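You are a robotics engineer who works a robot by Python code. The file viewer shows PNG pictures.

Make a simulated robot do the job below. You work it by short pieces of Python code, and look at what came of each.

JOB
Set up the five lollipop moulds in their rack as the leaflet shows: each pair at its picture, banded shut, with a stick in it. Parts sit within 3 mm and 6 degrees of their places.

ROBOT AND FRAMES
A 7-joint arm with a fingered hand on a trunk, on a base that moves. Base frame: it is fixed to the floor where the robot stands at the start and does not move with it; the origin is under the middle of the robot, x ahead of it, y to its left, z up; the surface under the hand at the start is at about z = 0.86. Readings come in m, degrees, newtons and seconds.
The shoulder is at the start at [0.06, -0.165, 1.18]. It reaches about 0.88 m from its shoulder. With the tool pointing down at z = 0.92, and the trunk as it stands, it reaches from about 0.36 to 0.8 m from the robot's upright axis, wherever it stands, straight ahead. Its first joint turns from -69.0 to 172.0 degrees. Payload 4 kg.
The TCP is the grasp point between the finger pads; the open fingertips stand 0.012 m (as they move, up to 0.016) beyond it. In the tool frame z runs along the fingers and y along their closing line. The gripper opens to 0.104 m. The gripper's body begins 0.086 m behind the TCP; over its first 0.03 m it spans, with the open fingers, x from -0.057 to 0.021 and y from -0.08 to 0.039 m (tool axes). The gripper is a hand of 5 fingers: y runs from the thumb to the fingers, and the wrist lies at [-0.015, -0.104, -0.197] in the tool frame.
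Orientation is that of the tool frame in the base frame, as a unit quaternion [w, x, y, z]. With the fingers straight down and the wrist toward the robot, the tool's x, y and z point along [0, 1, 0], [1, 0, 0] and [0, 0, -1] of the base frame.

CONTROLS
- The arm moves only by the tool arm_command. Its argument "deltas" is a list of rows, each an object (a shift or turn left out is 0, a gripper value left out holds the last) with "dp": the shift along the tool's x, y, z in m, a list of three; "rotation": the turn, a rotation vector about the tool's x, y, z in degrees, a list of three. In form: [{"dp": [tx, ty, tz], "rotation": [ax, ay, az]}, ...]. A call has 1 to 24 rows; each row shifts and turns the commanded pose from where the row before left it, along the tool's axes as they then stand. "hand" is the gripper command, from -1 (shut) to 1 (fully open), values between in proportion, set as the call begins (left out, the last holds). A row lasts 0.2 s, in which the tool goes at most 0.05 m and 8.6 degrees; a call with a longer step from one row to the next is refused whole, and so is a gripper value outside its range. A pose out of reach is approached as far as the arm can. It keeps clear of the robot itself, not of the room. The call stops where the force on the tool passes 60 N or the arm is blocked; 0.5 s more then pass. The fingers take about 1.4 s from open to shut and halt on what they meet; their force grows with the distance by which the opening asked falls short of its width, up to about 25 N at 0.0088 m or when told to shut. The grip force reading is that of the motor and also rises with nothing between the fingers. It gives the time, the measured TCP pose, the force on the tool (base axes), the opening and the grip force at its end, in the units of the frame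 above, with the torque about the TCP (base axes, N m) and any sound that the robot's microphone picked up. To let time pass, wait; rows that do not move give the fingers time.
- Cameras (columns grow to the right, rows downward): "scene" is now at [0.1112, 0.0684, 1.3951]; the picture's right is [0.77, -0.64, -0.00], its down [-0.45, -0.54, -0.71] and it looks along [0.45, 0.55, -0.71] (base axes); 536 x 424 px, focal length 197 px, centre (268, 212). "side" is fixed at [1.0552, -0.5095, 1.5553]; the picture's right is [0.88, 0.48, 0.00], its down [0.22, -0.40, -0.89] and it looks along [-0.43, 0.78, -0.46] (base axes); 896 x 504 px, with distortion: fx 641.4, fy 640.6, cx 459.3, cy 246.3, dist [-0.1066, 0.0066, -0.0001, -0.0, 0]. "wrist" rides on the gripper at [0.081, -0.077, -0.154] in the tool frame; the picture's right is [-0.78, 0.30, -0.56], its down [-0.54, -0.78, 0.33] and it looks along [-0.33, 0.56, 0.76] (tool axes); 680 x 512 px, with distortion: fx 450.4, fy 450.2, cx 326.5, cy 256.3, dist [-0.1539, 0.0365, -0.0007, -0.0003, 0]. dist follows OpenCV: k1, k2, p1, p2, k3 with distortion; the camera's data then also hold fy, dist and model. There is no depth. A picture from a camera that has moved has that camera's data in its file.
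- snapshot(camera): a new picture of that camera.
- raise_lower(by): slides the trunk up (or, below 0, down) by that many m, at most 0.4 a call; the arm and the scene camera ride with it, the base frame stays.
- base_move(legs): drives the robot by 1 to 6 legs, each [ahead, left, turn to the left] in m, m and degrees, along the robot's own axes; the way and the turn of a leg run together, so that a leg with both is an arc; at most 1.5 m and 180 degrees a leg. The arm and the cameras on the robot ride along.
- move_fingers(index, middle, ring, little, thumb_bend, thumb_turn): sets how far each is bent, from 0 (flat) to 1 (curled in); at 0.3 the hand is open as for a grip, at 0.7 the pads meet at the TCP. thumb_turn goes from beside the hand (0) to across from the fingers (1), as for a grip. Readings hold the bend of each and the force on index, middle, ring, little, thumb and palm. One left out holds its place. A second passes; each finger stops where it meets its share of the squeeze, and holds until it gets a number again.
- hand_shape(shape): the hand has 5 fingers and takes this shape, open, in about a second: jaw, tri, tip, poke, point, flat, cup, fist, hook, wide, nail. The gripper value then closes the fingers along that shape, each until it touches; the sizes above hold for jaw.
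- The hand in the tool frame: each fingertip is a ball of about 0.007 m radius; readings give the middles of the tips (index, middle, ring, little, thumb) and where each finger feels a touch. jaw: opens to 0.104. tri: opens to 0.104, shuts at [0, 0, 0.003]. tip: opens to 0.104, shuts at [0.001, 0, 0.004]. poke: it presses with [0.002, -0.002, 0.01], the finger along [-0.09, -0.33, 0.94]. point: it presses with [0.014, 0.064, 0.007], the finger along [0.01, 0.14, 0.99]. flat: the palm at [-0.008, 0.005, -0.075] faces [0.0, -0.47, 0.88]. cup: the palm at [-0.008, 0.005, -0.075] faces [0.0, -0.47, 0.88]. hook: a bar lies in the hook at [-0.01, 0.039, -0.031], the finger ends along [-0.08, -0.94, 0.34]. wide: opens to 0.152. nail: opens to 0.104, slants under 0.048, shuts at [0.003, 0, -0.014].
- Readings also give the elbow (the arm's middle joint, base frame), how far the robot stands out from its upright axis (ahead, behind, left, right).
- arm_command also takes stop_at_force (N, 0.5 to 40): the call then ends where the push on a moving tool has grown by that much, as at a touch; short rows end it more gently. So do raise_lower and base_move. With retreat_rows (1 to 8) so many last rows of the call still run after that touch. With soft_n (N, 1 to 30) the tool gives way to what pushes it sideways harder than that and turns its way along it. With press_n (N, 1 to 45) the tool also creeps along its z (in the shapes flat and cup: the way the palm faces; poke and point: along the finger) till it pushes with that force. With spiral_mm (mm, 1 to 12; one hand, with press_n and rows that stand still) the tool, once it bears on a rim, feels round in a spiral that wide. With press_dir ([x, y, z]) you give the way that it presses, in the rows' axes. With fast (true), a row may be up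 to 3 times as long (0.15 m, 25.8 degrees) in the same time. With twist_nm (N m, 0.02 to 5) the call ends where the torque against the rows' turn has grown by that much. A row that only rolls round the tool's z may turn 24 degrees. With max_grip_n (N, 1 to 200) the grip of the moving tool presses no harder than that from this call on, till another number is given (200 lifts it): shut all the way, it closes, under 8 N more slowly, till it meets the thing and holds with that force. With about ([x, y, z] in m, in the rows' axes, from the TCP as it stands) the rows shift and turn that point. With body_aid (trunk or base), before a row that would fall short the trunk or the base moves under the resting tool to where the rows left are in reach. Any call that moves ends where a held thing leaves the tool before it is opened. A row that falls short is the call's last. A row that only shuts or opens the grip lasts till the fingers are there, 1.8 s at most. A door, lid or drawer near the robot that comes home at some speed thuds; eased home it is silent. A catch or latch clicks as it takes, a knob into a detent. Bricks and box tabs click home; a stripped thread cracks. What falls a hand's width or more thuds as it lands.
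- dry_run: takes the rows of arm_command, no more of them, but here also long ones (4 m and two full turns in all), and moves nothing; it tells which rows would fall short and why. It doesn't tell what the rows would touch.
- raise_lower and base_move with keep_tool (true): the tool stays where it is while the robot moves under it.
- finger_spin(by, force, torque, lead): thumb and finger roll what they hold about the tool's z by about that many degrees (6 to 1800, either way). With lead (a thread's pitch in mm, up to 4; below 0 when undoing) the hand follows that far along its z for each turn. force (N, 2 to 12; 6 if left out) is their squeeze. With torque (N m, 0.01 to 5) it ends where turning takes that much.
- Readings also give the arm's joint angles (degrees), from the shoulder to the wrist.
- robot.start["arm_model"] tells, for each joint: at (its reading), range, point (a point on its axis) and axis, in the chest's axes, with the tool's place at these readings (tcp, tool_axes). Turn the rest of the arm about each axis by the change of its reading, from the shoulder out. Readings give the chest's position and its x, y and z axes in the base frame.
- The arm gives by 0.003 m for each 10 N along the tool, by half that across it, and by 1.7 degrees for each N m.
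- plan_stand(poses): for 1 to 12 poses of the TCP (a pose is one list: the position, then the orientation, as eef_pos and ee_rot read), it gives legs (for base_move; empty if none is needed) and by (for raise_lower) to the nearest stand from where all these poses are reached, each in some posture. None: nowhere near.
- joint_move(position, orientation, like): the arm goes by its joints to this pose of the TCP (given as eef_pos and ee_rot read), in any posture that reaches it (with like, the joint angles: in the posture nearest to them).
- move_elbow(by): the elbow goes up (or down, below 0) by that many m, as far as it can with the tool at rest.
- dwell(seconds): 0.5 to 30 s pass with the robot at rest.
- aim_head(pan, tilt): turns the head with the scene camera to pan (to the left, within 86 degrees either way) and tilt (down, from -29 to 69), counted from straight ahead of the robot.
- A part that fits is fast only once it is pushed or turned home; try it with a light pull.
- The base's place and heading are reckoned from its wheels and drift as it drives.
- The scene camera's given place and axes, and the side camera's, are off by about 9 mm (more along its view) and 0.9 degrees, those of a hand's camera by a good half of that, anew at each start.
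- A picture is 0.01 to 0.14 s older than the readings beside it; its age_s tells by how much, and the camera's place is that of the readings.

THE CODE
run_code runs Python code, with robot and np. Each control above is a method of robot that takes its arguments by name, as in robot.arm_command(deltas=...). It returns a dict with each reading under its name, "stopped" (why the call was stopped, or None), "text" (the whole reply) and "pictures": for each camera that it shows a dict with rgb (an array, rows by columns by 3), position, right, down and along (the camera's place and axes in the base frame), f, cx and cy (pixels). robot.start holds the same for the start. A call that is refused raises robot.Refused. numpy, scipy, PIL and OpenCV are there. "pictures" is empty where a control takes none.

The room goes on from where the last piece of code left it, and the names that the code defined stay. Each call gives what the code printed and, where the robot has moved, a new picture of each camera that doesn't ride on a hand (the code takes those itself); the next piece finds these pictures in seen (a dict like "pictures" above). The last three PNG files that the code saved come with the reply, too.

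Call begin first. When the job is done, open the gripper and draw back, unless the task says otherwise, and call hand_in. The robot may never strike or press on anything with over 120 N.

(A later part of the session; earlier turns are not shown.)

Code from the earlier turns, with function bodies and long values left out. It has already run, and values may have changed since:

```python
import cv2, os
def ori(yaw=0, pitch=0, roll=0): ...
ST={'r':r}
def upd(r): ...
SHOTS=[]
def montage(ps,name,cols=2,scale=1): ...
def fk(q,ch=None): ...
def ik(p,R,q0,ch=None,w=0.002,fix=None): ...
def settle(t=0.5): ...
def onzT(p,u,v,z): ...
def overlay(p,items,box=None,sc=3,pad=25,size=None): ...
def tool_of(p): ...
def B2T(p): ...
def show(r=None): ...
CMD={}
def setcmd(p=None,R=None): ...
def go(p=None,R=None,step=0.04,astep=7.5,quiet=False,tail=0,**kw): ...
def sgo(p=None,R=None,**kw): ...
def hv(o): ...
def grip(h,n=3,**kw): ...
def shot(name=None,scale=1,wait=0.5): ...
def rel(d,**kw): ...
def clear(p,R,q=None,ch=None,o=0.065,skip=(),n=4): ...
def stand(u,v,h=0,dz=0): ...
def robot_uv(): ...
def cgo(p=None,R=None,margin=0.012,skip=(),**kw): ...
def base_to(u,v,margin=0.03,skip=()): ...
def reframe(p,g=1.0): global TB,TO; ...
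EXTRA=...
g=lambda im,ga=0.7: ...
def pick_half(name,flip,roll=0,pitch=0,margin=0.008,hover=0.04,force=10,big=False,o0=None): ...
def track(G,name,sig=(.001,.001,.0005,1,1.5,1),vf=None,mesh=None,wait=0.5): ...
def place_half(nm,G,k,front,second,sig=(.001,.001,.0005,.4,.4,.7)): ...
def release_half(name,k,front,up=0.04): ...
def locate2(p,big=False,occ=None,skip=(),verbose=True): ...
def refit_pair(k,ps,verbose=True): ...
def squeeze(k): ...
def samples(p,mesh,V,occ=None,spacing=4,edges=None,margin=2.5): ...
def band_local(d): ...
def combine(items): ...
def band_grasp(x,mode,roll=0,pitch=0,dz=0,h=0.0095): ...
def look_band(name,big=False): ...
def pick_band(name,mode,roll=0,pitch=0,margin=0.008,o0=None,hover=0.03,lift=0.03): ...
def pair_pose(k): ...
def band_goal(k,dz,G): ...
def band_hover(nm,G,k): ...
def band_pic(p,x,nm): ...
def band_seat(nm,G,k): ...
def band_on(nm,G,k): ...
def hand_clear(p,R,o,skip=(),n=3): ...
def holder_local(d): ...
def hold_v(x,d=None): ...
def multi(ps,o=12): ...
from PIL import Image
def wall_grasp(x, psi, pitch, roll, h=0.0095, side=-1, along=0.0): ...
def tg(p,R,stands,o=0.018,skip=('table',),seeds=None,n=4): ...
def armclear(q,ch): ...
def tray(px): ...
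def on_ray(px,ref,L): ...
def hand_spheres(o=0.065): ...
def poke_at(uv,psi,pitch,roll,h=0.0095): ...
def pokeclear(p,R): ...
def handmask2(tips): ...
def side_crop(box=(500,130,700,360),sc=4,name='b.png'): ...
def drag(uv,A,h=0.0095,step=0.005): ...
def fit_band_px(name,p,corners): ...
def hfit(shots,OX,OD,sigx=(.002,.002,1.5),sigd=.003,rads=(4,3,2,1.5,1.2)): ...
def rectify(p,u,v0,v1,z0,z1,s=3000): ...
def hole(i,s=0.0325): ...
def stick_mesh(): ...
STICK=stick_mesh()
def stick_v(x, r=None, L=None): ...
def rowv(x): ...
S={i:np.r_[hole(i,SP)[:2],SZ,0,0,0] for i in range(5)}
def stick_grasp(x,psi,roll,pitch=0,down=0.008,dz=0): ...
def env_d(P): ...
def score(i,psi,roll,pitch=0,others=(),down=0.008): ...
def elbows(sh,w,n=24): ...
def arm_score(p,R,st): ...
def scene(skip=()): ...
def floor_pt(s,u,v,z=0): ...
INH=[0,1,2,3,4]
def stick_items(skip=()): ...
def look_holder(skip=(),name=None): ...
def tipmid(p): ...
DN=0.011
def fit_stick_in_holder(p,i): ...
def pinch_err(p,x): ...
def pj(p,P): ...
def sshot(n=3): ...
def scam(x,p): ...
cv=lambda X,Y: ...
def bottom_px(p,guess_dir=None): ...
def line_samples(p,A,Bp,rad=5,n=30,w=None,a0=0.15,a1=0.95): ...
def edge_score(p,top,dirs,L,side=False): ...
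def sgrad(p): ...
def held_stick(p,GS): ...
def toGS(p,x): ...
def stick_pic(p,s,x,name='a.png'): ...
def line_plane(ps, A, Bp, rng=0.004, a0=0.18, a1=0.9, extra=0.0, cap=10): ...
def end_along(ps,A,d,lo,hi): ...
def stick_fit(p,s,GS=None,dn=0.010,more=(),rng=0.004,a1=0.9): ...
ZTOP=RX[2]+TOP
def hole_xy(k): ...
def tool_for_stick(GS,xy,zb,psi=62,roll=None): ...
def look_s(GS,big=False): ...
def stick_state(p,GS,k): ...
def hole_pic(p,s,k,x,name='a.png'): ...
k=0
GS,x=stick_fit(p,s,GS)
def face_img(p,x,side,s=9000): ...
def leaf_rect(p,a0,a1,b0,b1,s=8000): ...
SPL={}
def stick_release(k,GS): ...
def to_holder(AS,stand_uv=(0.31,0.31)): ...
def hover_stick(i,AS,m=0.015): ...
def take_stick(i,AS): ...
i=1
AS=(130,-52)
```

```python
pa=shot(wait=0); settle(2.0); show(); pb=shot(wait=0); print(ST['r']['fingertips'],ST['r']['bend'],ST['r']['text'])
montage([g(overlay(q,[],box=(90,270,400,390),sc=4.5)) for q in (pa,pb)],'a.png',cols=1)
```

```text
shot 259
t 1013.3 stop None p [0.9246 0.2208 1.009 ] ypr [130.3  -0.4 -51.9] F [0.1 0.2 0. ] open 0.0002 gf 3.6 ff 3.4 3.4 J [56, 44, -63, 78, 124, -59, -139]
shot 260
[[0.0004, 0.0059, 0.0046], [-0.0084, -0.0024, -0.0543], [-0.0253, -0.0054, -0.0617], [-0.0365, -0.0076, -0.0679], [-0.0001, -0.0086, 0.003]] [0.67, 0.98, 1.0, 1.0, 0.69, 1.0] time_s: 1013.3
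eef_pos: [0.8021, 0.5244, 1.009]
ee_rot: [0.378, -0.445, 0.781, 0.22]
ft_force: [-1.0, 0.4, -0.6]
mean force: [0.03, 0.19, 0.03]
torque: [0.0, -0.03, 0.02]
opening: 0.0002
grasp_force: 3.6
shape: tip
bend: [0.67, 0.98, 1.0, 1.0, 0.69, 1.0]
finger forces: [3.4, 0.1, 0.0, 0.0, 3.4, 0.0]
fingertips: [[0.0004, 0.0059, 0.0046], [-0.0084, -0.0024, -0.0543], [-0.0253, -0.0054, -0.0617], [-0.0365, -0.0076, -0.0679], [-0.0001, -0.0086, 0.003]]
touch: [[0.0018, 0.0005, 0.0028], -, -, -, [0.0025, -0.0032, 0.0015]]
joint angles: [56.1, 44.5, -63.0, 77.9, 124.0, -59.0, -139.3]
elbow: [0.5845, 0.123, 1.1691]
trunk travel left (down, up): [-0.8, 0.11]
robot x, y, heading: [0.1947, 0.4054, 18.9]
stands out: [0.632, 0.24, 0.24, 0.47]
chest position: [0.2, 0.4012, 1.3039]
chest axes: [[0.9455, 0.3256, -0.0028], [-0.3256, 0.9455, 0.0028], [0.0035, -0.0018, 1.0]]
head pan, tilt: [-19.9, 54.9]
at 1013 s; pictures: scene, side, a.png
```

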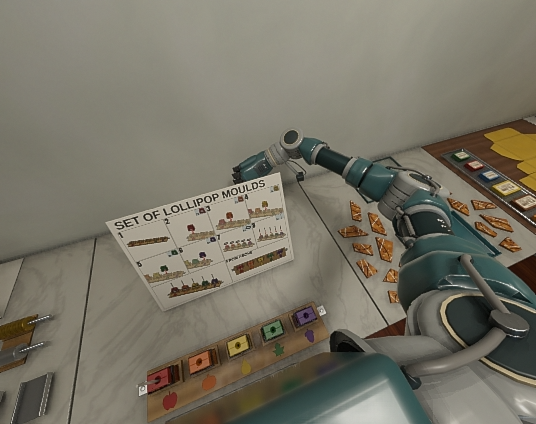

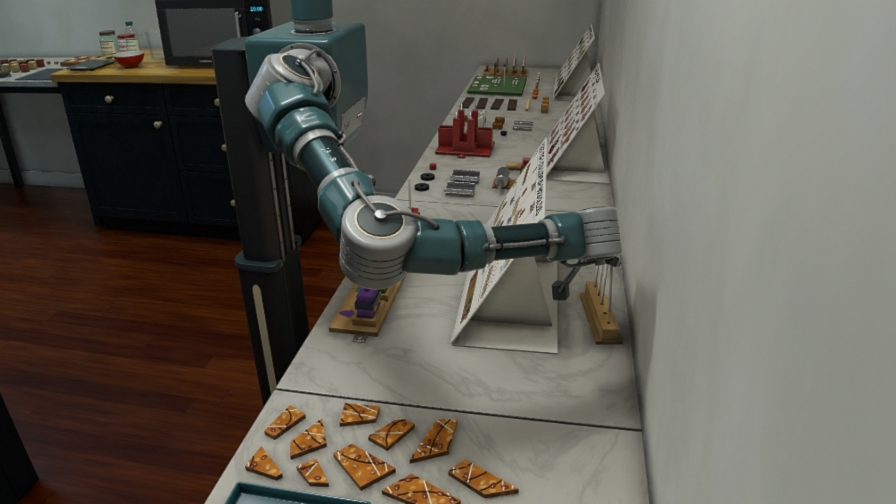

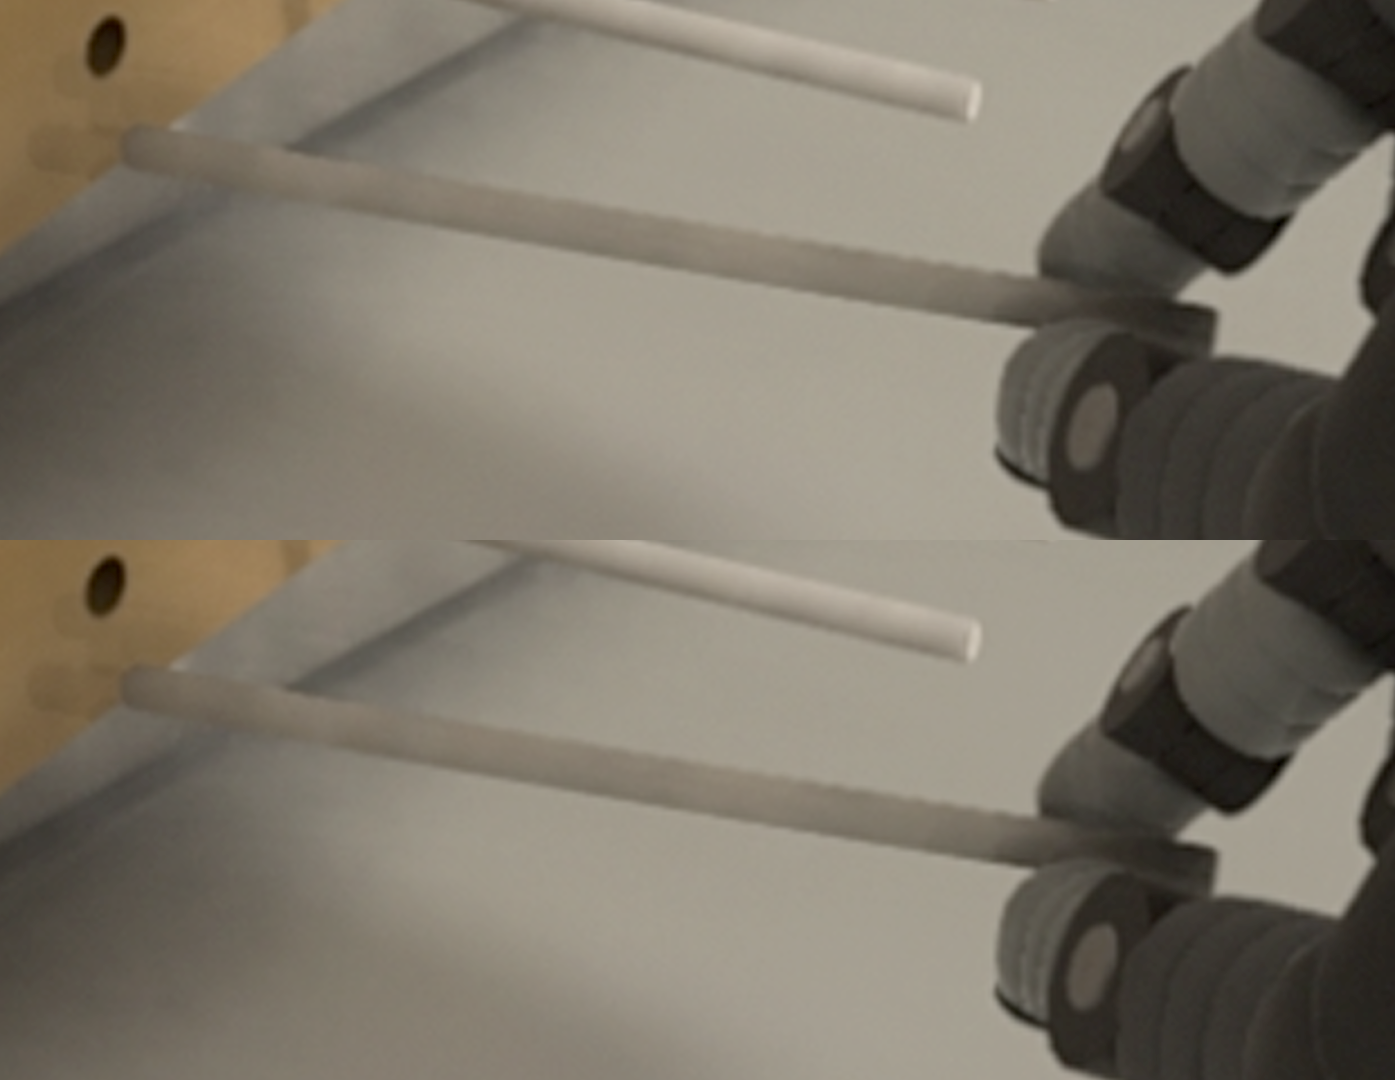

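```python
print(ST['r']['touch'])
def pinch_pt(n=1):
    T=ST['r']['touch']; return (np.array(T[0],float)+np.array(T[4],float))/2
_tipmid=tipmid
def tipmid(p):
    t,R=tool_of(p); return t+R@p.get('pinch',(p['tips'][0]+p['tips'][4])/2)
def carry_stick(i,k,out=((0.90,0.11,1.04),)):
    if i in INH: INH.remove(i); EXTRA.pop('s%d'%i)
    for w in out: cgo(w,step=0.012,margin=0.012,stop_at_force=4)
    cgo([0.85,0.02,1.08],ori(125,0,-50),step=0.02,astep=3,margin=0.02)
    if ST['r']['grasp_force']<2: raise RuntimeError('grip weak')
    base_to(-0.05,0.33)
    p=shot(); locate2(p,big=True); reframe(p)
    cgo([0.45,0.11,1.11],ori(85,0,-50),step=0.03,astep=5,margin=0.03)
    cgo([0.44,0.19,1.11],ori(58,0,-50),step=0.03,astep=5,margin=0.03)
    return measure_stick()
def measure_stick():
    pts=[]
    for _ in range(2): settle(0.5); pts.append(pinch_pt())
    p=shot(); pts.append(pinch_pt()); p['pinch']=np.mean(pts,0); locate2(p); setcmd(*tool_of(p)); s=sshot()
    GS,x=stick_fit(p,s); stick_pic(p,s,x,'b.png'); print(p['pinch'],GS); return GS
def hover_hole(k,GS):
    h=hole_xy(k)
    cgo([0.47,0.20,1.14],ori(62,0,-50),step=0.03,astep=5,margin=0.03)
    u0,v0,_=robot_uv(); base_to(-0.07,v0+h[1]-0.20-0.01)
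    cgo(*tool_for_stick(GS,h,ZTOP+0.035),step=0.02,margin=0.02)
    p=look_s(GS,big=True); stick_state(p,GS,k)
    go(*tool_for_stick(GS,h,ZTOP+0.005),step=0.005,stop_at_force=3,tail=1)
    p=look_s(GS); e=stick_state(p,GS,k)
    if np.abs(e[:2]).max()>0.9:
        go(*tool_for_stick(GS,h,ZTOP+0.004),step=0.001,stop_at_force=3,tail=1); p=look_s(GS); e=stick_state(p,GS,k)
    s=sshot(); hole_pic(p,s,k,held_stick(p,GS))
k=1; GS=carry_stick(i,k); hover_hole(k,GS)
```

```text
[[0.0018, 0.0005, 0.0028], None, None, None, [0.0025, -0.0032, 0.0015]]
  clear ((0.033, 'wall', 'ttip'), np.float64(0.25))
t 1018.4 stop None p [0.9013 0.1127 1.0408] ypr [130.3  -0.5 -51.9] F [-0.2  0.1  0.4] open 0.0002 gf 3.0 ff 3.5 3.4 J [54, 56, -58, 78, 130, -69, -145]
  clear ((0.041, 'leaf', 'iprox'), np.float64(0.25))
t 1020.2 stop None p [0.851  0.0233 1.0822] ypr [124.9   0.  -49.9] F [ 0.9 -0.4  0.1] open 0.0002 gf 3.3 ff 3.7 3.6 J [52, 72, -54, 86, 136, -71, -144]
  base clear (0.064, 'leaf', 'cpip')
t 1023.7 stop None p [0.4768 0.0445 1.0816] ypr [124.9   0.  -49.9] F [-0.  -0.  -0.1] open 0.0002 gf 3.6 ff 3.4 3.5 J [52, 71, -54, 86, 136, -71, -144]
  robot [-0.0628  0.3286 -0.3755]
shot 261
  loc n 669 inl 0.83 med 0.30 d [ 7.93  0.49 -0.2 ] [ 0.01 -0.04 -0.14] tool [0.4849 0.0452 1.0816] [124.72   0.   -49.93]
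  clear ((0.159, 'pur1', 'itip'), np.float64(0.25))
t 1026.9 stop None p [0.4522 0.1093 1.1094] ypr [ 85.1  -0.2 -50. ] F [ 0.3  0.1 -0.2] open 0.0002 gf 3.3 ff 3.2 3.3 J [50, 85, -60, 127, 79, -26, -60]
  clear ((0.17, 'pur1', 'itip'), np.float64(0.33))
t 1028.5 stop None p [0.4421 0.1905 1.11  ] ypr [ 58.3  -0.2 -50.2] F [-0.2 -0.9 -0.3] open 0.0002 gf 8.6 ff 0.0 0.1 J [50, 58, -59, 140, 22, -72, 0]
Traceback (most recent call last):
  File "code144", line 33, in <module>
    k=1; GS=carry_stick(i,k); hover_hole(k,GS)
            ~~~~~~~~~~~^^^^^
  File "code144", line 16, in carry_stick
    return measure_stick()
  File "code144", line 19, in measure_stick
    for _ in range(2): settle(0.5); pts.append(pinch_pt())
                                               ~~~~~~~~^^
  File "code144", line 3, in pinch_pt
    T=ST['r']['touch']; return (np.array(T[0],float)+np.array(T[4],float))/2
      ~~~~~~~^^^^^^^^^
KeyError: 'touch'
at 1029 s; pictures: scene, side
```

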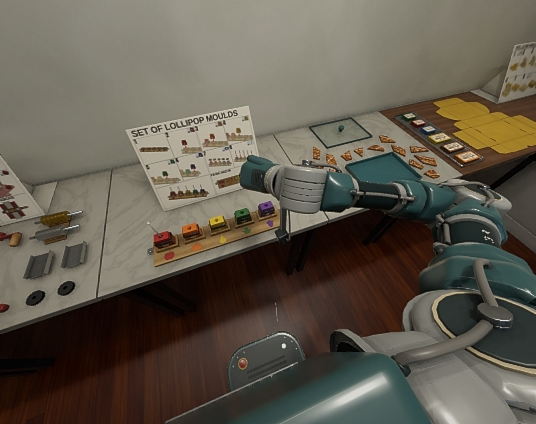

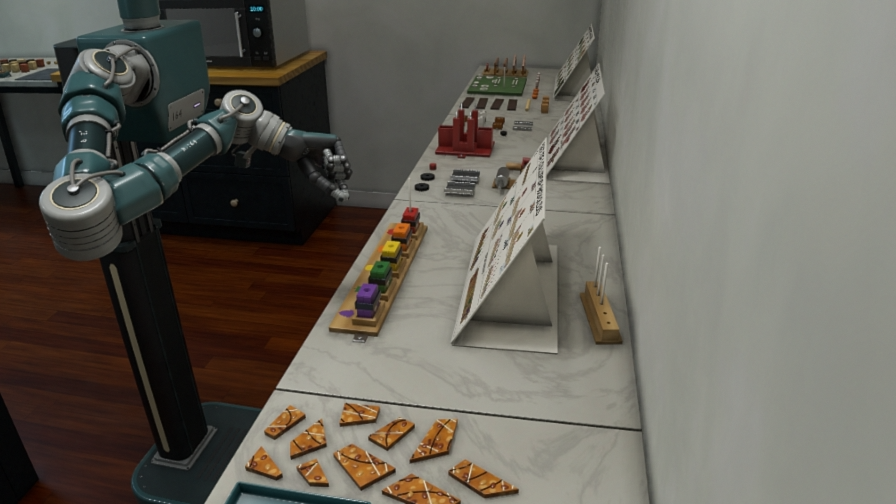

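```python
print(ST['r']['text'])
settle(2.0); print(ST['r'].get('sound'))
upd(robot.aim_head(pan=-10,tilt=60))
ims=[robot.snapshot(camera='scene')['pictures']['scene'] for _ in range(3)]; s=ims[-1]; im=np.mean([a['rgb'] for a in ims],0).astype(np.uint8)
Image.fromarray(g(cv2.resize(im[150:360,160:380],None,fx=6,fy=6,interpolation=cv2.INTER_CUBIC),0.6)).save('a.png')
Image.fromarray(g(cv2.resize(SHOTS[261]['rgb'][250:400,80:420],None,fx=4,fy=4,interpolation=cv2.INTER_CUBIC))).save('b.png')
SF=s
```

```text
time_s: 1029.0
eef_pos: [0.3498, 0.3347, 1.11]
ee_rot: [0.42, 0.102, 0.901, -0.047]
ft_force: [0.2, -0.3, 0.5]
mean force: [0.03, -0.19, 0.05]
torque: [-0.01, 0.0, -0.01]
opening: 0.0002
grasp_force: 7.8
shape: tip
bend: [0.71, 1.0, 1.0, 1.0, 0.71, 1.0]
finger forces: [0.0, 0.1, 0.0, 0.1, 0.0, 0.0]
fingertips: [[0.0021, 0.0035, 0.0038], [-0.0077, -0.0019, -0.0585], [-0.0245, -0.0057, -0.0651], [-0.0373, -0.0047, -0.0713], [-0.0003, -0.0064, 0.0017]]
joint angles: [49.9, 57.9, -59.1, 139.8, 21.2, -73.2, 0.8]
elbow: [0.1824, -0.051, 1.1845]
trunk travel left (down, up): [-0.8, 0.11]
robot x, y, heading: [-0.1656, 0.3021, 18.9]
stands out: [0.512, 0.24, 0.24, 0.519]
chest position: [-0.1608, 0.2977, 1.3049]
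chest axes: [[0.9454, 0.326, -0.002], [-0.326, 0.9454, 0.0027], [0.0027, -0.0019, 1.0]]
head pan, tilt: [-19.9, 54.9]
heard: thud
None
at 1032 s; pictures: scene, side, a.png, b.png
```

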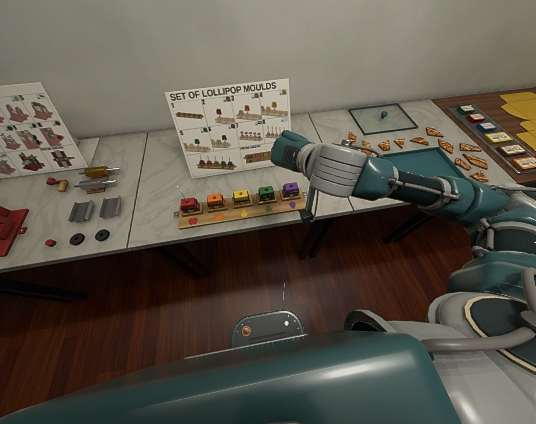

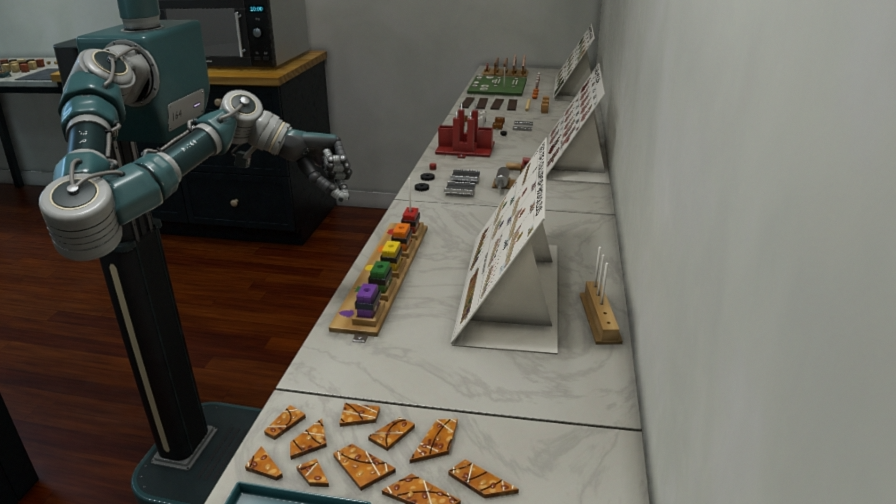

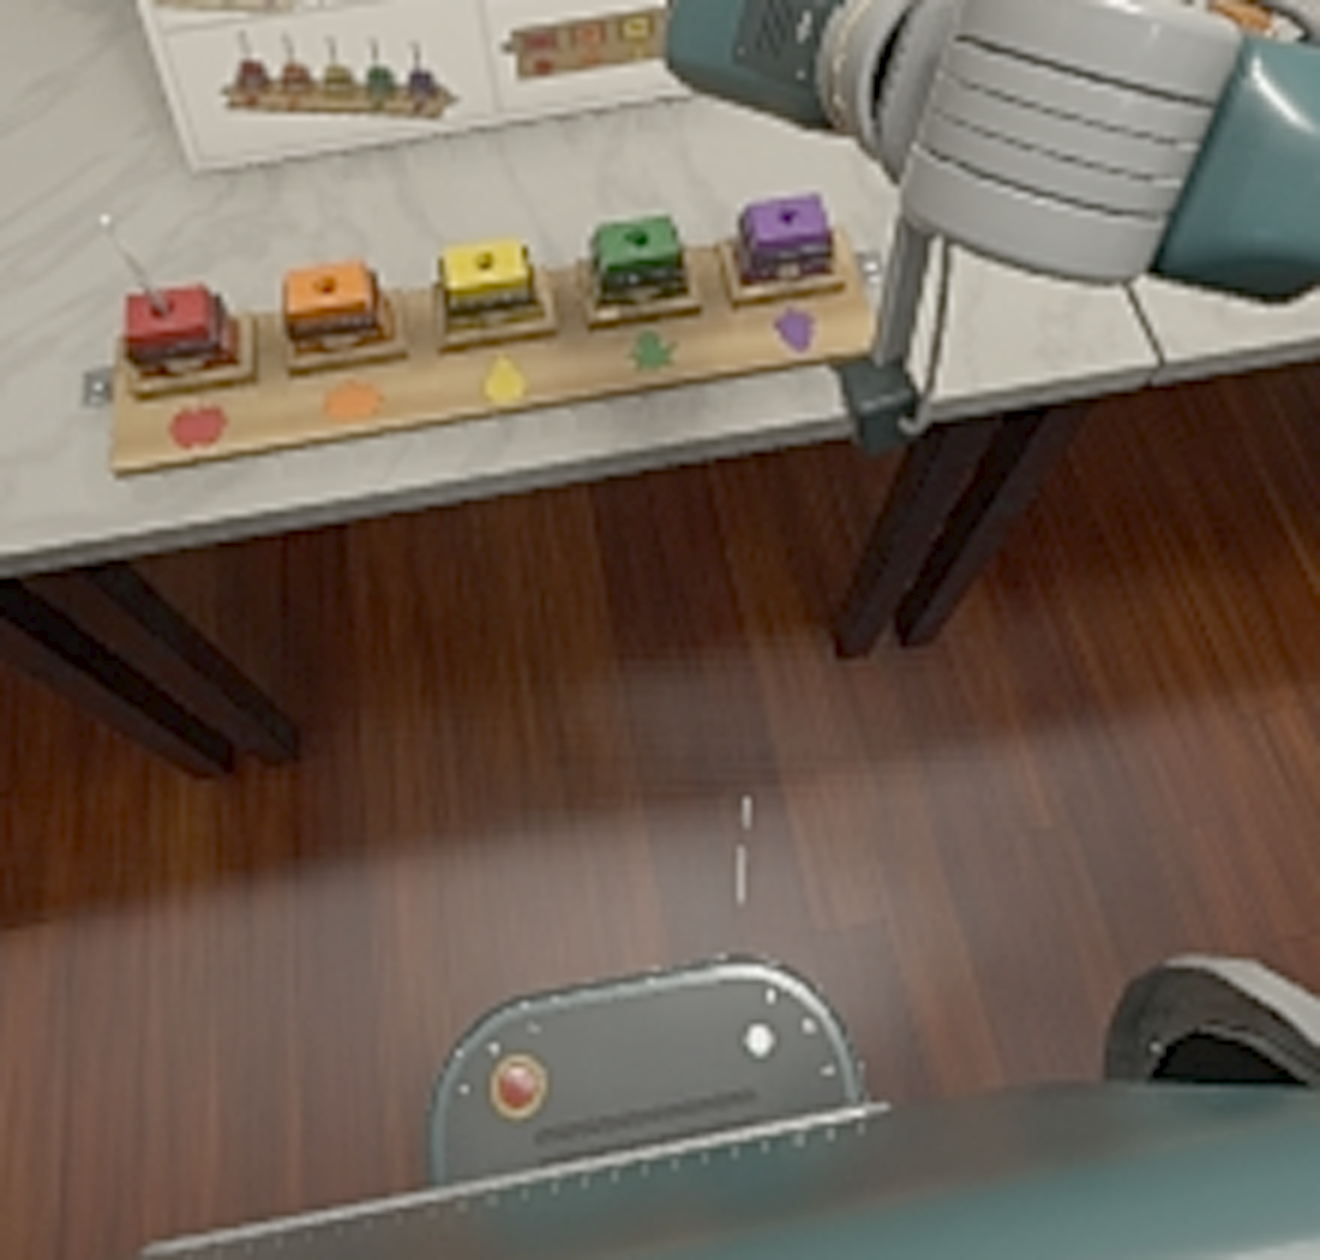

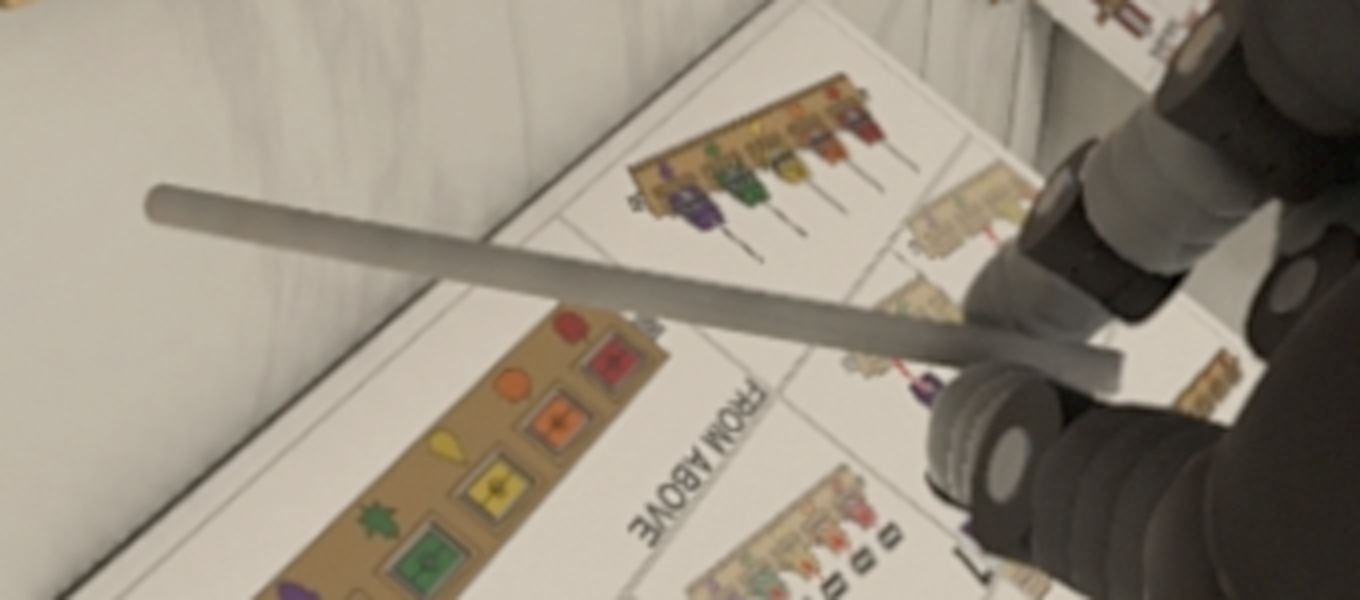

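```python
cvp=lambda X,Y:(160+(X+0.5)/6-0.5,150+(Y+0.5)/6-0.5)
E1,E2=floor_pt(SF,*cvp(747,797),0.002),floor_pt(SF,*cvp(741,903),0.002); print(E1,E2,np.linalg.norm(E1-E2))
print([floor_pt(SF,*cvp(*a)).round(3) for a in [(836,658),(862,658),(900,646),(930,646),(280,765),(215,778)]])
grip(hv(0.02),n=2)
cgo([0.44,0.17,1.12],ori(30,0,-20),step=0.03,astep=6,margin=0.03)
cgo([0.47,0.15,1.12],ori(0,0,0),step=0.03,astep=6,margin=0.03)
p=shot(); locate2(p,big=True); reframe(p)
Image.fromarray(g(overlay(p,[scene()],box=(0,0,680,512),sc=1.5))).save('a.png')
base_to(-0.33,0.33)
yaw=np.degrees(np.arctan2(*(E1-E2)[1::-1])); print('stick yaw',yaw)
for st in [(-0.25,0.33,0,-0.62),(-0.2,0.45,-20,-0.62),(-0.1,0.6,-45,-0.62),(-0.05,0.65,-55,-0.62)]:
    for psi in (yaw-90,yaw+90):
        pp=np.r_[E2[:2]+(E1-E2)[:2]*0.25,0.0]; RR=ori(psi); ch=stand(*st)
        q,e=ik(pp,RR,[60,50,-65,90,60,-70,np.clip(60-(psi-st[2])*1.1,-160,160)],ch); print(st,round(psi),q.round(),round(e,1),fk(q,ch)[2][3].round(2))
```

```text
[0.3146 0.1525 0.002 ] [0.201  0.1852 0.002 ] 0.11824819355354313
[array([0.461, 0.002, 0.   ]), array([ 0.455, -0.03 ,  0.   ]), array([ 0.461, -0.083,  0.   ]), array([ 0.454, -0.121,  0.   ]), array([0.455, 0.708, 0.   ]), array([0.454, 0.787, 0.   ])]
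t 1033.4 stop None p [0.4431 0.1913 1.1102] ypr [ 57.7  -0.1 -50. ] F [-0.1  0.1  0. ] open 0.0181 gf 0.1 ff 0.0 0.0 J [50, 58, -59, 140, 21, -73, 1]
   tips [0.0002, 0.016, 0.004] [-0.0001, -0.0171, 0.003]
  clear ((0.172, 'pur1', 'itip'), np.float64(0.25))
t 1035.3 stop None p [0.4409 0.1696 1.1202] ypr [ 30.1   0.  -19.9] F [ 0.   0.3 -0.2] open 0.0181 gf 0.0 ff 0.1 0.0 J [55, 52, -47, 130, 46, -91, 23]
  clear ((0.178, 'pur1', 'itip'), np.float64(0.33))
t 1036.8 stop None p [0.4722 0.1516 1.1192] ypr [-0.  0.  0.] F [-0.2 -0.3  0.1] open 0.0181 gf 0.0 ff 0.0 0.0 J [51, 50, -39, 121, 47, -95, 48]
shot 262
  loc n 807 inl 0.89 med 0.26 d [-0.57 -3.62 -0.68] [0.   0.09 0.05] tool [0.4712 0.149  1.1199] [ 0.16  0.02 -0.03]
  base clear (0.178, 'pur1', 'itip')
t 1040.1 stop None p [0.1894 0.1497 1.1199] ypr [ 0.2  0.  -0.2] F [-0.1  0.1 -0.1] open 0.0181 gf 0.1 ff 0.1 0.0 J [51, 50, -39, 121, 47, -95, 48]
  robot [-0.3356  0.3316 -0.3635]
stick yaw -16.079877318715074
(-0.25, 0.33, 0, -0.62) -106 [ 50.  20. -91.  66.  47. -98. 162.] 0.0 [0.06 0.07 0.35]
(-0.25, 0.33, 0, -0.62) 74 [ 28.  41. -56.  74.  88. -47. -68.] 0.0 [-0.05 -0.05  0.33]
(-0.2, 0.45, -20, -0.62) -106 [ 52.  16. -96.  67.  40. -94. 150.] 0.0 [0.02 0.11 0.35]
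(-0.2, 0.45, -20, -0.62) 74 [ 35.  31. -55.  62.  89. -62. -87.] 0.0 [-0.08  0.07  0.32]
(-0.1, 0.6, -45, -0.62) -106 [ 51.  14. -96.  66.  28. -86. 131.] 0.0 [-0.03  0.22  0.35]
(-0.1, 0.6, -45, -0.62) 74 [  47.   11.  -54.   31.   84.  -79. -115.] 0.0 [-0.03  0.23  0.34]
(-0.05, 0.65, -55, -0.62) -106 [ 51.  12. -95.  64.  25. -82. 123.] 0.0 [-0.04  0.27  0.35]
(-0.05, 0.65, -55, -0.62) 74 [  56.   -1.  -72.    7.   99.  -78. -132.] 5.8 [0.04 0.29 0.38]
at 1040 s; pictures: scene, side, a.png
```

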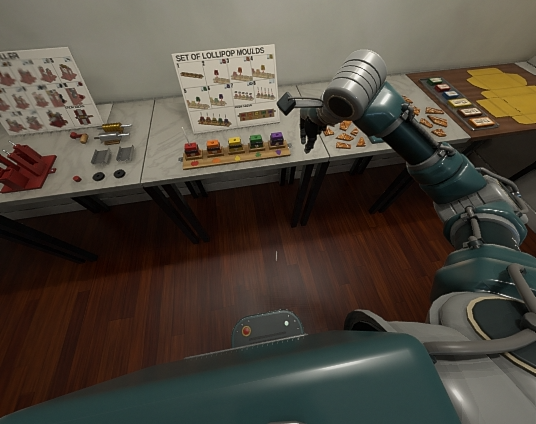

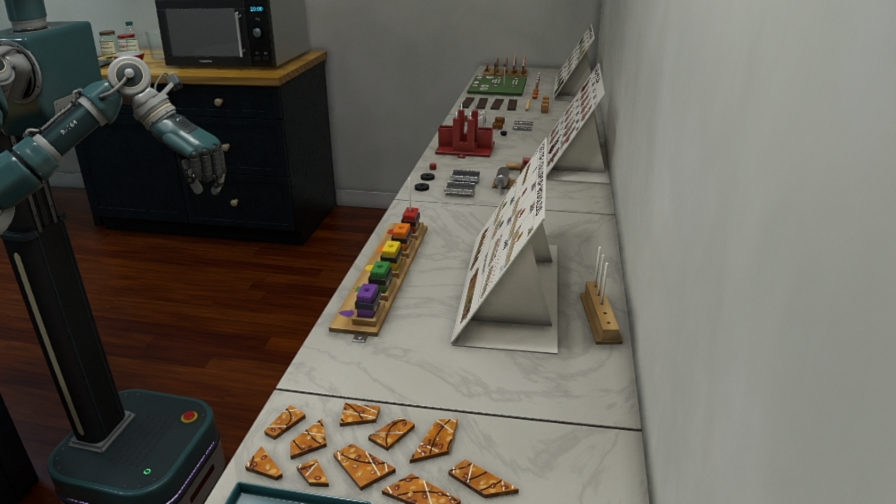

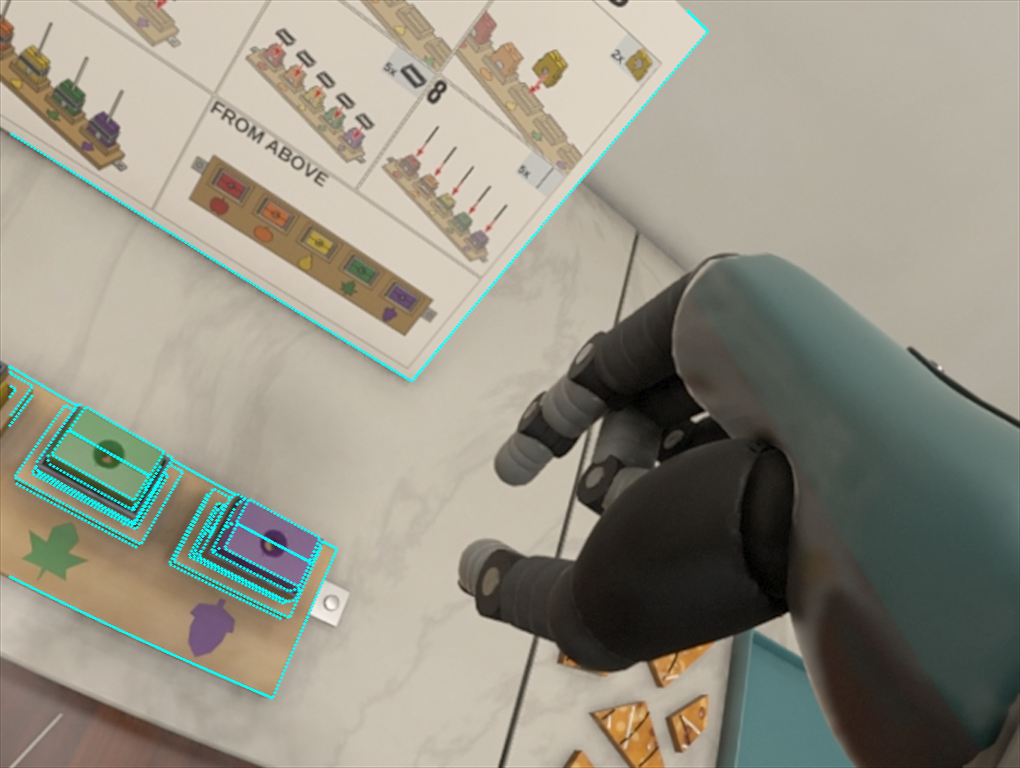

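```python
cgo([0.17,0.13,1.05],ori(40,0,0),step=0.03,astep=6,margin=0.03)
for by in (-0.38,-0.38):
    r=upd(robot.raise_lower(by=by)); print(r['stopped']); settle(0.5); setcmd(); show()
    if r['stopped']: raise RuntimeError
r=upd(robot.hand_shape(shape='nail')); setcmd(); grip(hv(0.016),n=2); print(r['fingertips'])
upd(robot.aim_head(pan=-15,tilt=45))
base_to(-0.24,0.33,skip=('table',))
FY=-16.1
sgo([0.29,0.16,0.12],ori(FY+90),step=0.03,astep=6,stop_at_force=6)
p=shot(); Image.fromarray(g(overlay(p,[],box=(0,0,680,512),sc=1.6))).save('a.png'); print(ST['r']['fingertips'],B2T(np.array(ST['r']['elbow'])))
```

```text
clear ((0.283, 'pur1', 'cpip'), np.float64(1.0))
t 1042.5 stop None p [0.1692 0.13   1.0505] ypr [40.1 -0.1 -0.1] F [-0.1 -0.2  0.2] open 0.0181 gf 0.2 ff 0.0 0.0 J [38, 61, -36, 114, 72, -67, -1]
None
t 1048.2 stop None p [0.1677 0.1303 0.6701] ypr [40.1 -0.1 -0.1] F [ 0.1 -0.1 -0.1] open 0.0181 gf 0.0 ff 0.1 0.0 J [38, 61, -37, 114, 72, -66, -1]
None
t 1053.9 stop None p [0.1696 0.1302 0.2894] ypr [40.1 -0.1 -0.1] F [-0.1 -0.5  0. ] open 0.0181 gf 0.0 ff 0.1 0.0 J [39, 61, -37, 114, 72, -67, -1]
t 1058.0 stop None p [0.1695 0.1302 0.2897] ypr [40.1 -0.1 -0.1] F [-0.2 -0.1 -0.1] open 0.0158 gf 0.2 ff 0.0 0.0 J [39, 61, -37, 114, 72, -67, -1]
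   tips [0.0028, 0.0147, -0.0136] [0.0018, -0.0148, -0.0151]
[[0.0003, 0.0571, 0.0023], [-0.0087, -0.0047, -0.0472], [-0.0245, -0.0071, -0.0556], [-0.0365, -0.0076, -0.0614], [0.0007, -0.0581, 0.0019]]
  base clear (0.423, 'pur1', 'wrist')
t 1061.6 stop None p [0.2641 0.1281 0.2899] ypr [40.1 -0.1 -0.1] F [0.2 0.  0.3] open 0.0159 gf 0.1 ff 0.1 0.0 J [39, 61, -37, 114, 72, -67, -1]
  robot [-0.2383  0.327  -0.5635]
t 1068.9 stop None p [0.2903 0.1605 0.1199] ypr [73.8 -0.2  0.2] F [-0.1  0.3 -0.4] open 0.0159 gf 0.1 ff 0.0 0.0 J [36, 44, -45, 83, 85, -64, -56]
shot 263
[[0.0028, 0.0147, -0.0136], [-0.0087, -0.0047, -0.0472], [-0.0252, -0.0071, -0.0555], [-0.0365, -0.0076, -0.0614], [0.0018, -0.0148, -0.0151]] [-0.0181 -0.0619  0.3472]
at 1069 s; pictures: scene, side, a.png
```

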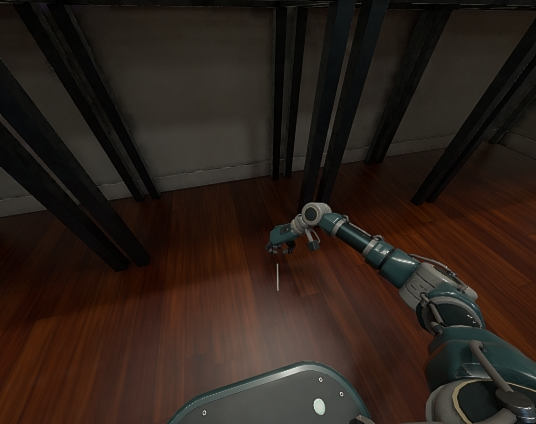

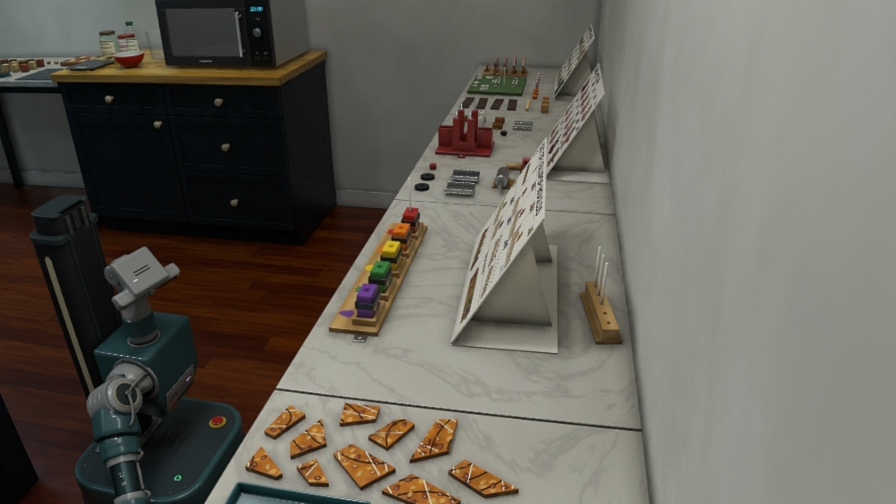

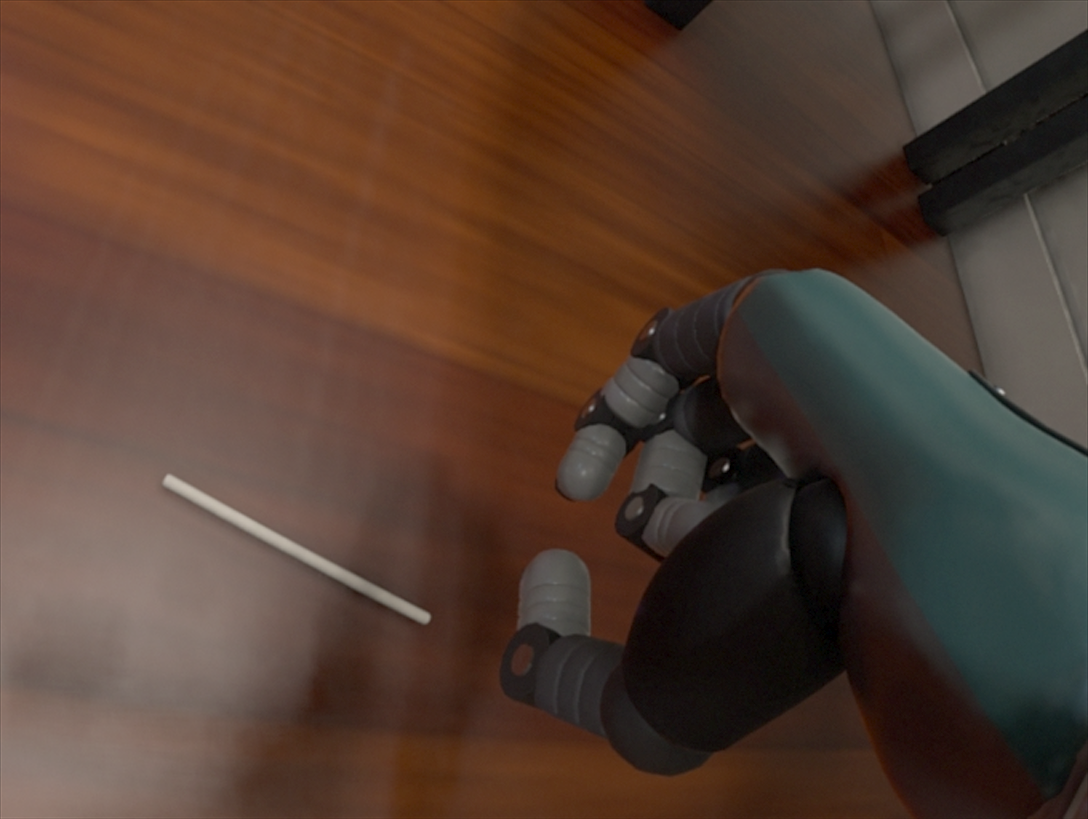

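```python
def floor_stick(p,A,Bp,z=0.002):
    n,A2,B2,sc,o=line_plane([p],A,Bp,0.004,a0=0.05,a1=0.95,cap=30)
    f=lambda P:p['C']+(P-p['C'])*(z-p['C'][2])/(P[2]-p['C'][2])
    A2,B2=f(A2),f(B2); d=(B2-A2)/np.linalg.norm(B2-A2)
    s0,c0_,e0=end_along([p],A2,-d,-0.006,0.006); s1,c1_,e1=end_along([p],B2,d,-0.006,0.006)
    A3,B3=A2-d*(s0-c0_),B2+d*(s1-c1_); print('  floor stick',A3.round(4),B3.round(4),'L %.1f'%(np.linalg.norm(B3-A3)*1000),'yaw %.1f'%np.degrees(np.arctan2(d[1],d[0])),'sc %.0f'%sc); return A3,B3
FA,FB=floor_stick(p,onzT(p,166/1.6,480/1.6,0.002),onzT(p,429/1.6,620/1.6,0.002))
def nail_pose(FA,FB,h,back=0.028):
    d=(FB-FA)/np.linalg.norm(FB-FA); R=ori(np.degrees(np.arctan2(d[1],d[0]))+90); T=np.array(ST['r']['fingertips']); m=np.array([0.0023,0,-0.0143])
    c=FB-d*back; return np.array([c[0],c[1],h])-R@m,R
sgo(*nail_pose(FA,FB,0.035),step=0.01,stop_at_force=4,tail=1)
p=shot(); setcmd(*tool_of(p)); FA,FB=floor_stick(p,FA,FB)
Image.fromarray(g(overlay(p,[],box=(100,180,500,480),sc=3))).save('a.png')
```

```text
floor stick [0.2051 0.1873 0.002 ] [0.3162 0.1564 0.002 ] L 115.2 yaw -15.5 sc 69
t 1074.1 stop None p [0.2917 0.163  0.0209] ypr [74.3 -0.1 -0.1] F [ 0.9 -0.7  1.3] open 0.0159 gf 0.0 ff 0.0 0.0 J [32, 36, -46, 68, 84, -58, -70]
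shot 264
  floor stick [0.2056 0.1878 0.002 ] [0.3204 0.1559 0.002 ] L 119.2 yaw -15.5 sc 53
at 1075 s; pictures: scene, side, a.png
```

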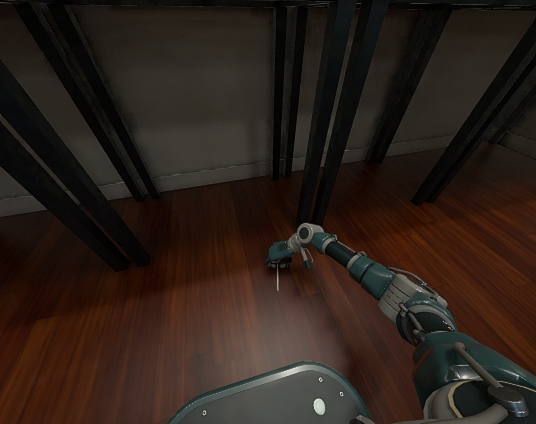

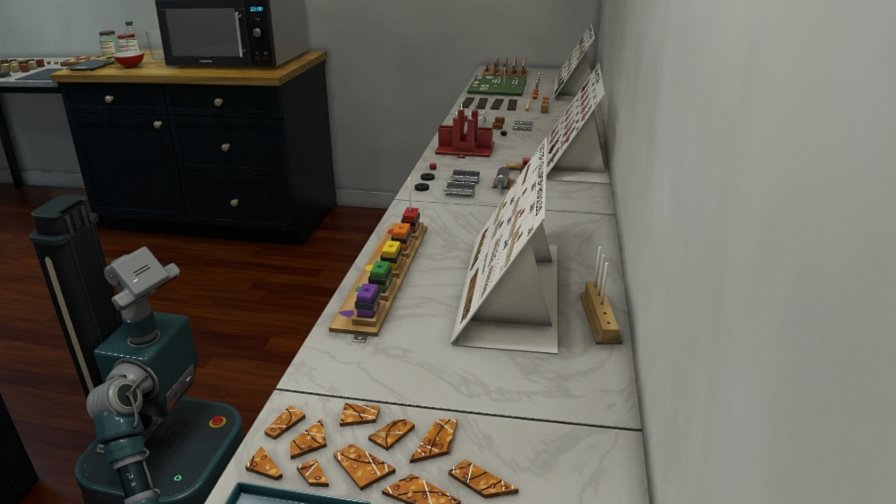

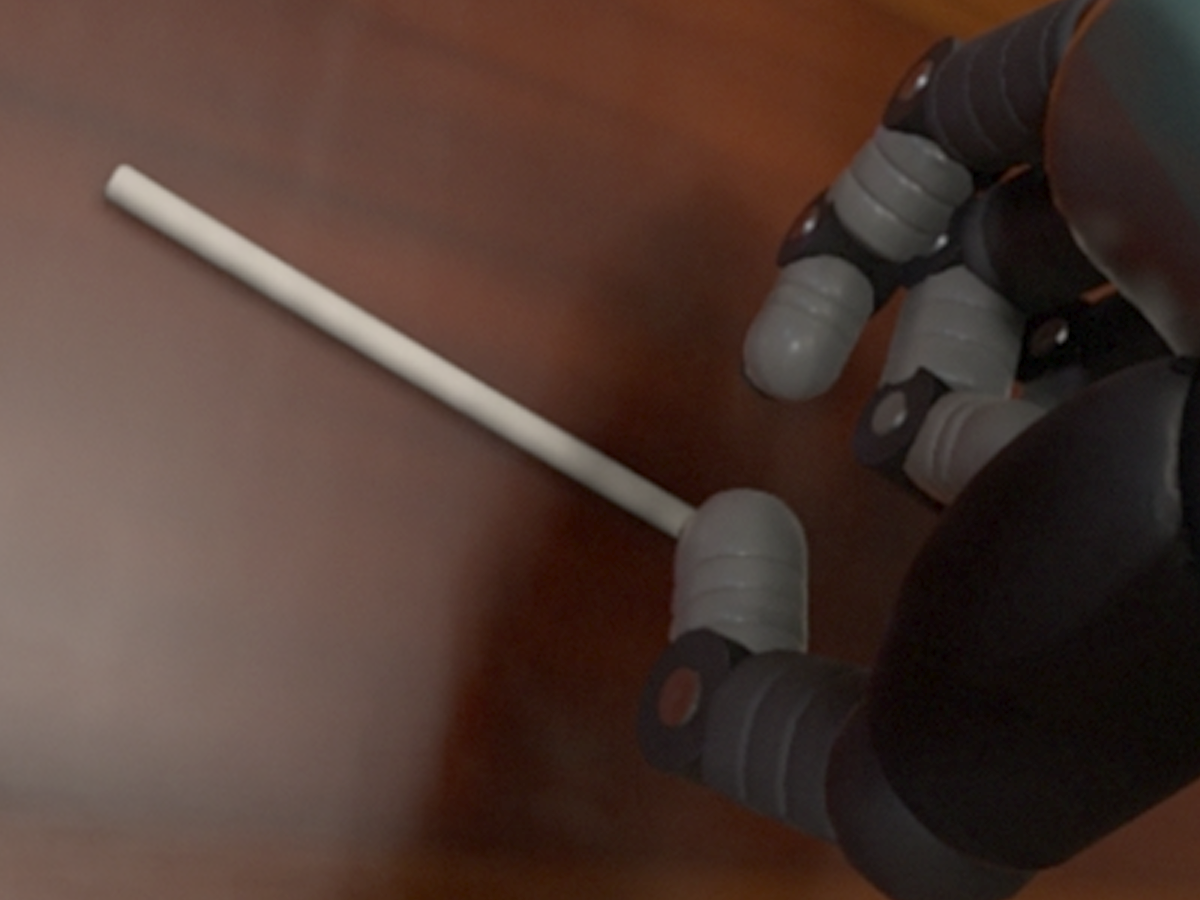

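```python
d=(FB-FA)/np.linalg.norm(FB-FA); FB=FA+d*0.115
r=sgo(*nail_pose(FA,FB,0.016,0.04),step=0.004,stop_at_force=3,tail=1)
p=shot(); setcmd(*tool_of(p))
n,A2,B2,sc,o=line_plane([p],FA,FB,0.003,a0=0.05,a1=0.6,cap=30); print(o)
f=lambda P:p['C']+(P-p['C'])*(0.002-p['C'][2])/(P[2]-p['C'][2]); FA,FB=f(A2),f(B2)
r=go(*nail_pose(FA,FB,0.004,0.04),step=0.001,stop_at_force=2.5,tail=1)
p1=shot(); print(ST['r']['text'])
montage([g(overlay(q,[],box=(200,230,460,450),sc=3)) for q in (p,p1)],'a.png')
```

```text
t 1076.4 stop None p [0.2808 0.1673 0.0022] ypr [74.4  0.2 -0.1] F [-0.1 -0.5  0.6] open 0.0159 gf 0.0 ff 0.0 0.0 J [30, 35, -47, 68, 84, -56, -71]
shot 265
(np.float64(-0.0009000000000000037), np.float64(-0.0010000000000000035))
t 1079.9 stop stopped in row 12: the force on the tool changed by as much as was asked; the commanded pose now lies on the row's line, as far along as the tool got p [ 0.2818  0.1686 -0.0068] ypr [74.8  0.2  0.4] F [ 0.1  0.2 -0.1] open 0.0159 gf 0.2 ff 0.1 0.1 J [31, 34, -46, 65, 84, -56, -73]
shot 266
time_s: 1080.4
eef_pos: [0.2044, 0.2617, -0.0062]
ee_rot: [-0.003, -0.035, 0.999, -0.001]
ft_force: [0.5, 0.4, 0.3]
mean force: [0.18, 0.4, 0.86]
torque: [0.01, 0.02, 0.0]
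opening: 0.0159
grasp_force: 0.0
shape: nail
bend: [0.73, 0.93, 0.95, 0.96, 0.5, 1.0]
finger forces: [1.0, 0.1, 0.0, 0.1, 0.0, 0.1]
fingertips: [[0.0028, 0.0147, -0.0136], [-0.009, -0.0031, -0.0472], [-0.0252, -0.0071, -0.0555], [-0.0365, -0.0076, -0.0614], [0.0018, -0.0148, -0.0151]]
touch: [[0.0061, 0.0147, -0.0069], -, -, -, -]
joint angles: [30.5, 34.1, -46.4, 65.2, 84.1, -56.2, -72.6]
elbow: [-0.022, -0.013, 0.3012]
trunk travel left (down, up): [-0.038, 0.872]
robot x, y, heading: [-0.3389, 0.2401, 18.8]
stands out: [0.587, 0.24, 0.24, 0.422]
chest position: [-0.3389, 0.2393, 0.5437]
chest axes: [[0.9453, 0.3263, -0.0022], [-0.3263, 0.9453, 0.0026], [0.0029, -0.0018, 1.0]]
head pan, tilt: [-15.0, 45.0]
at 1080 s; pictures: scene, side, a.png
```

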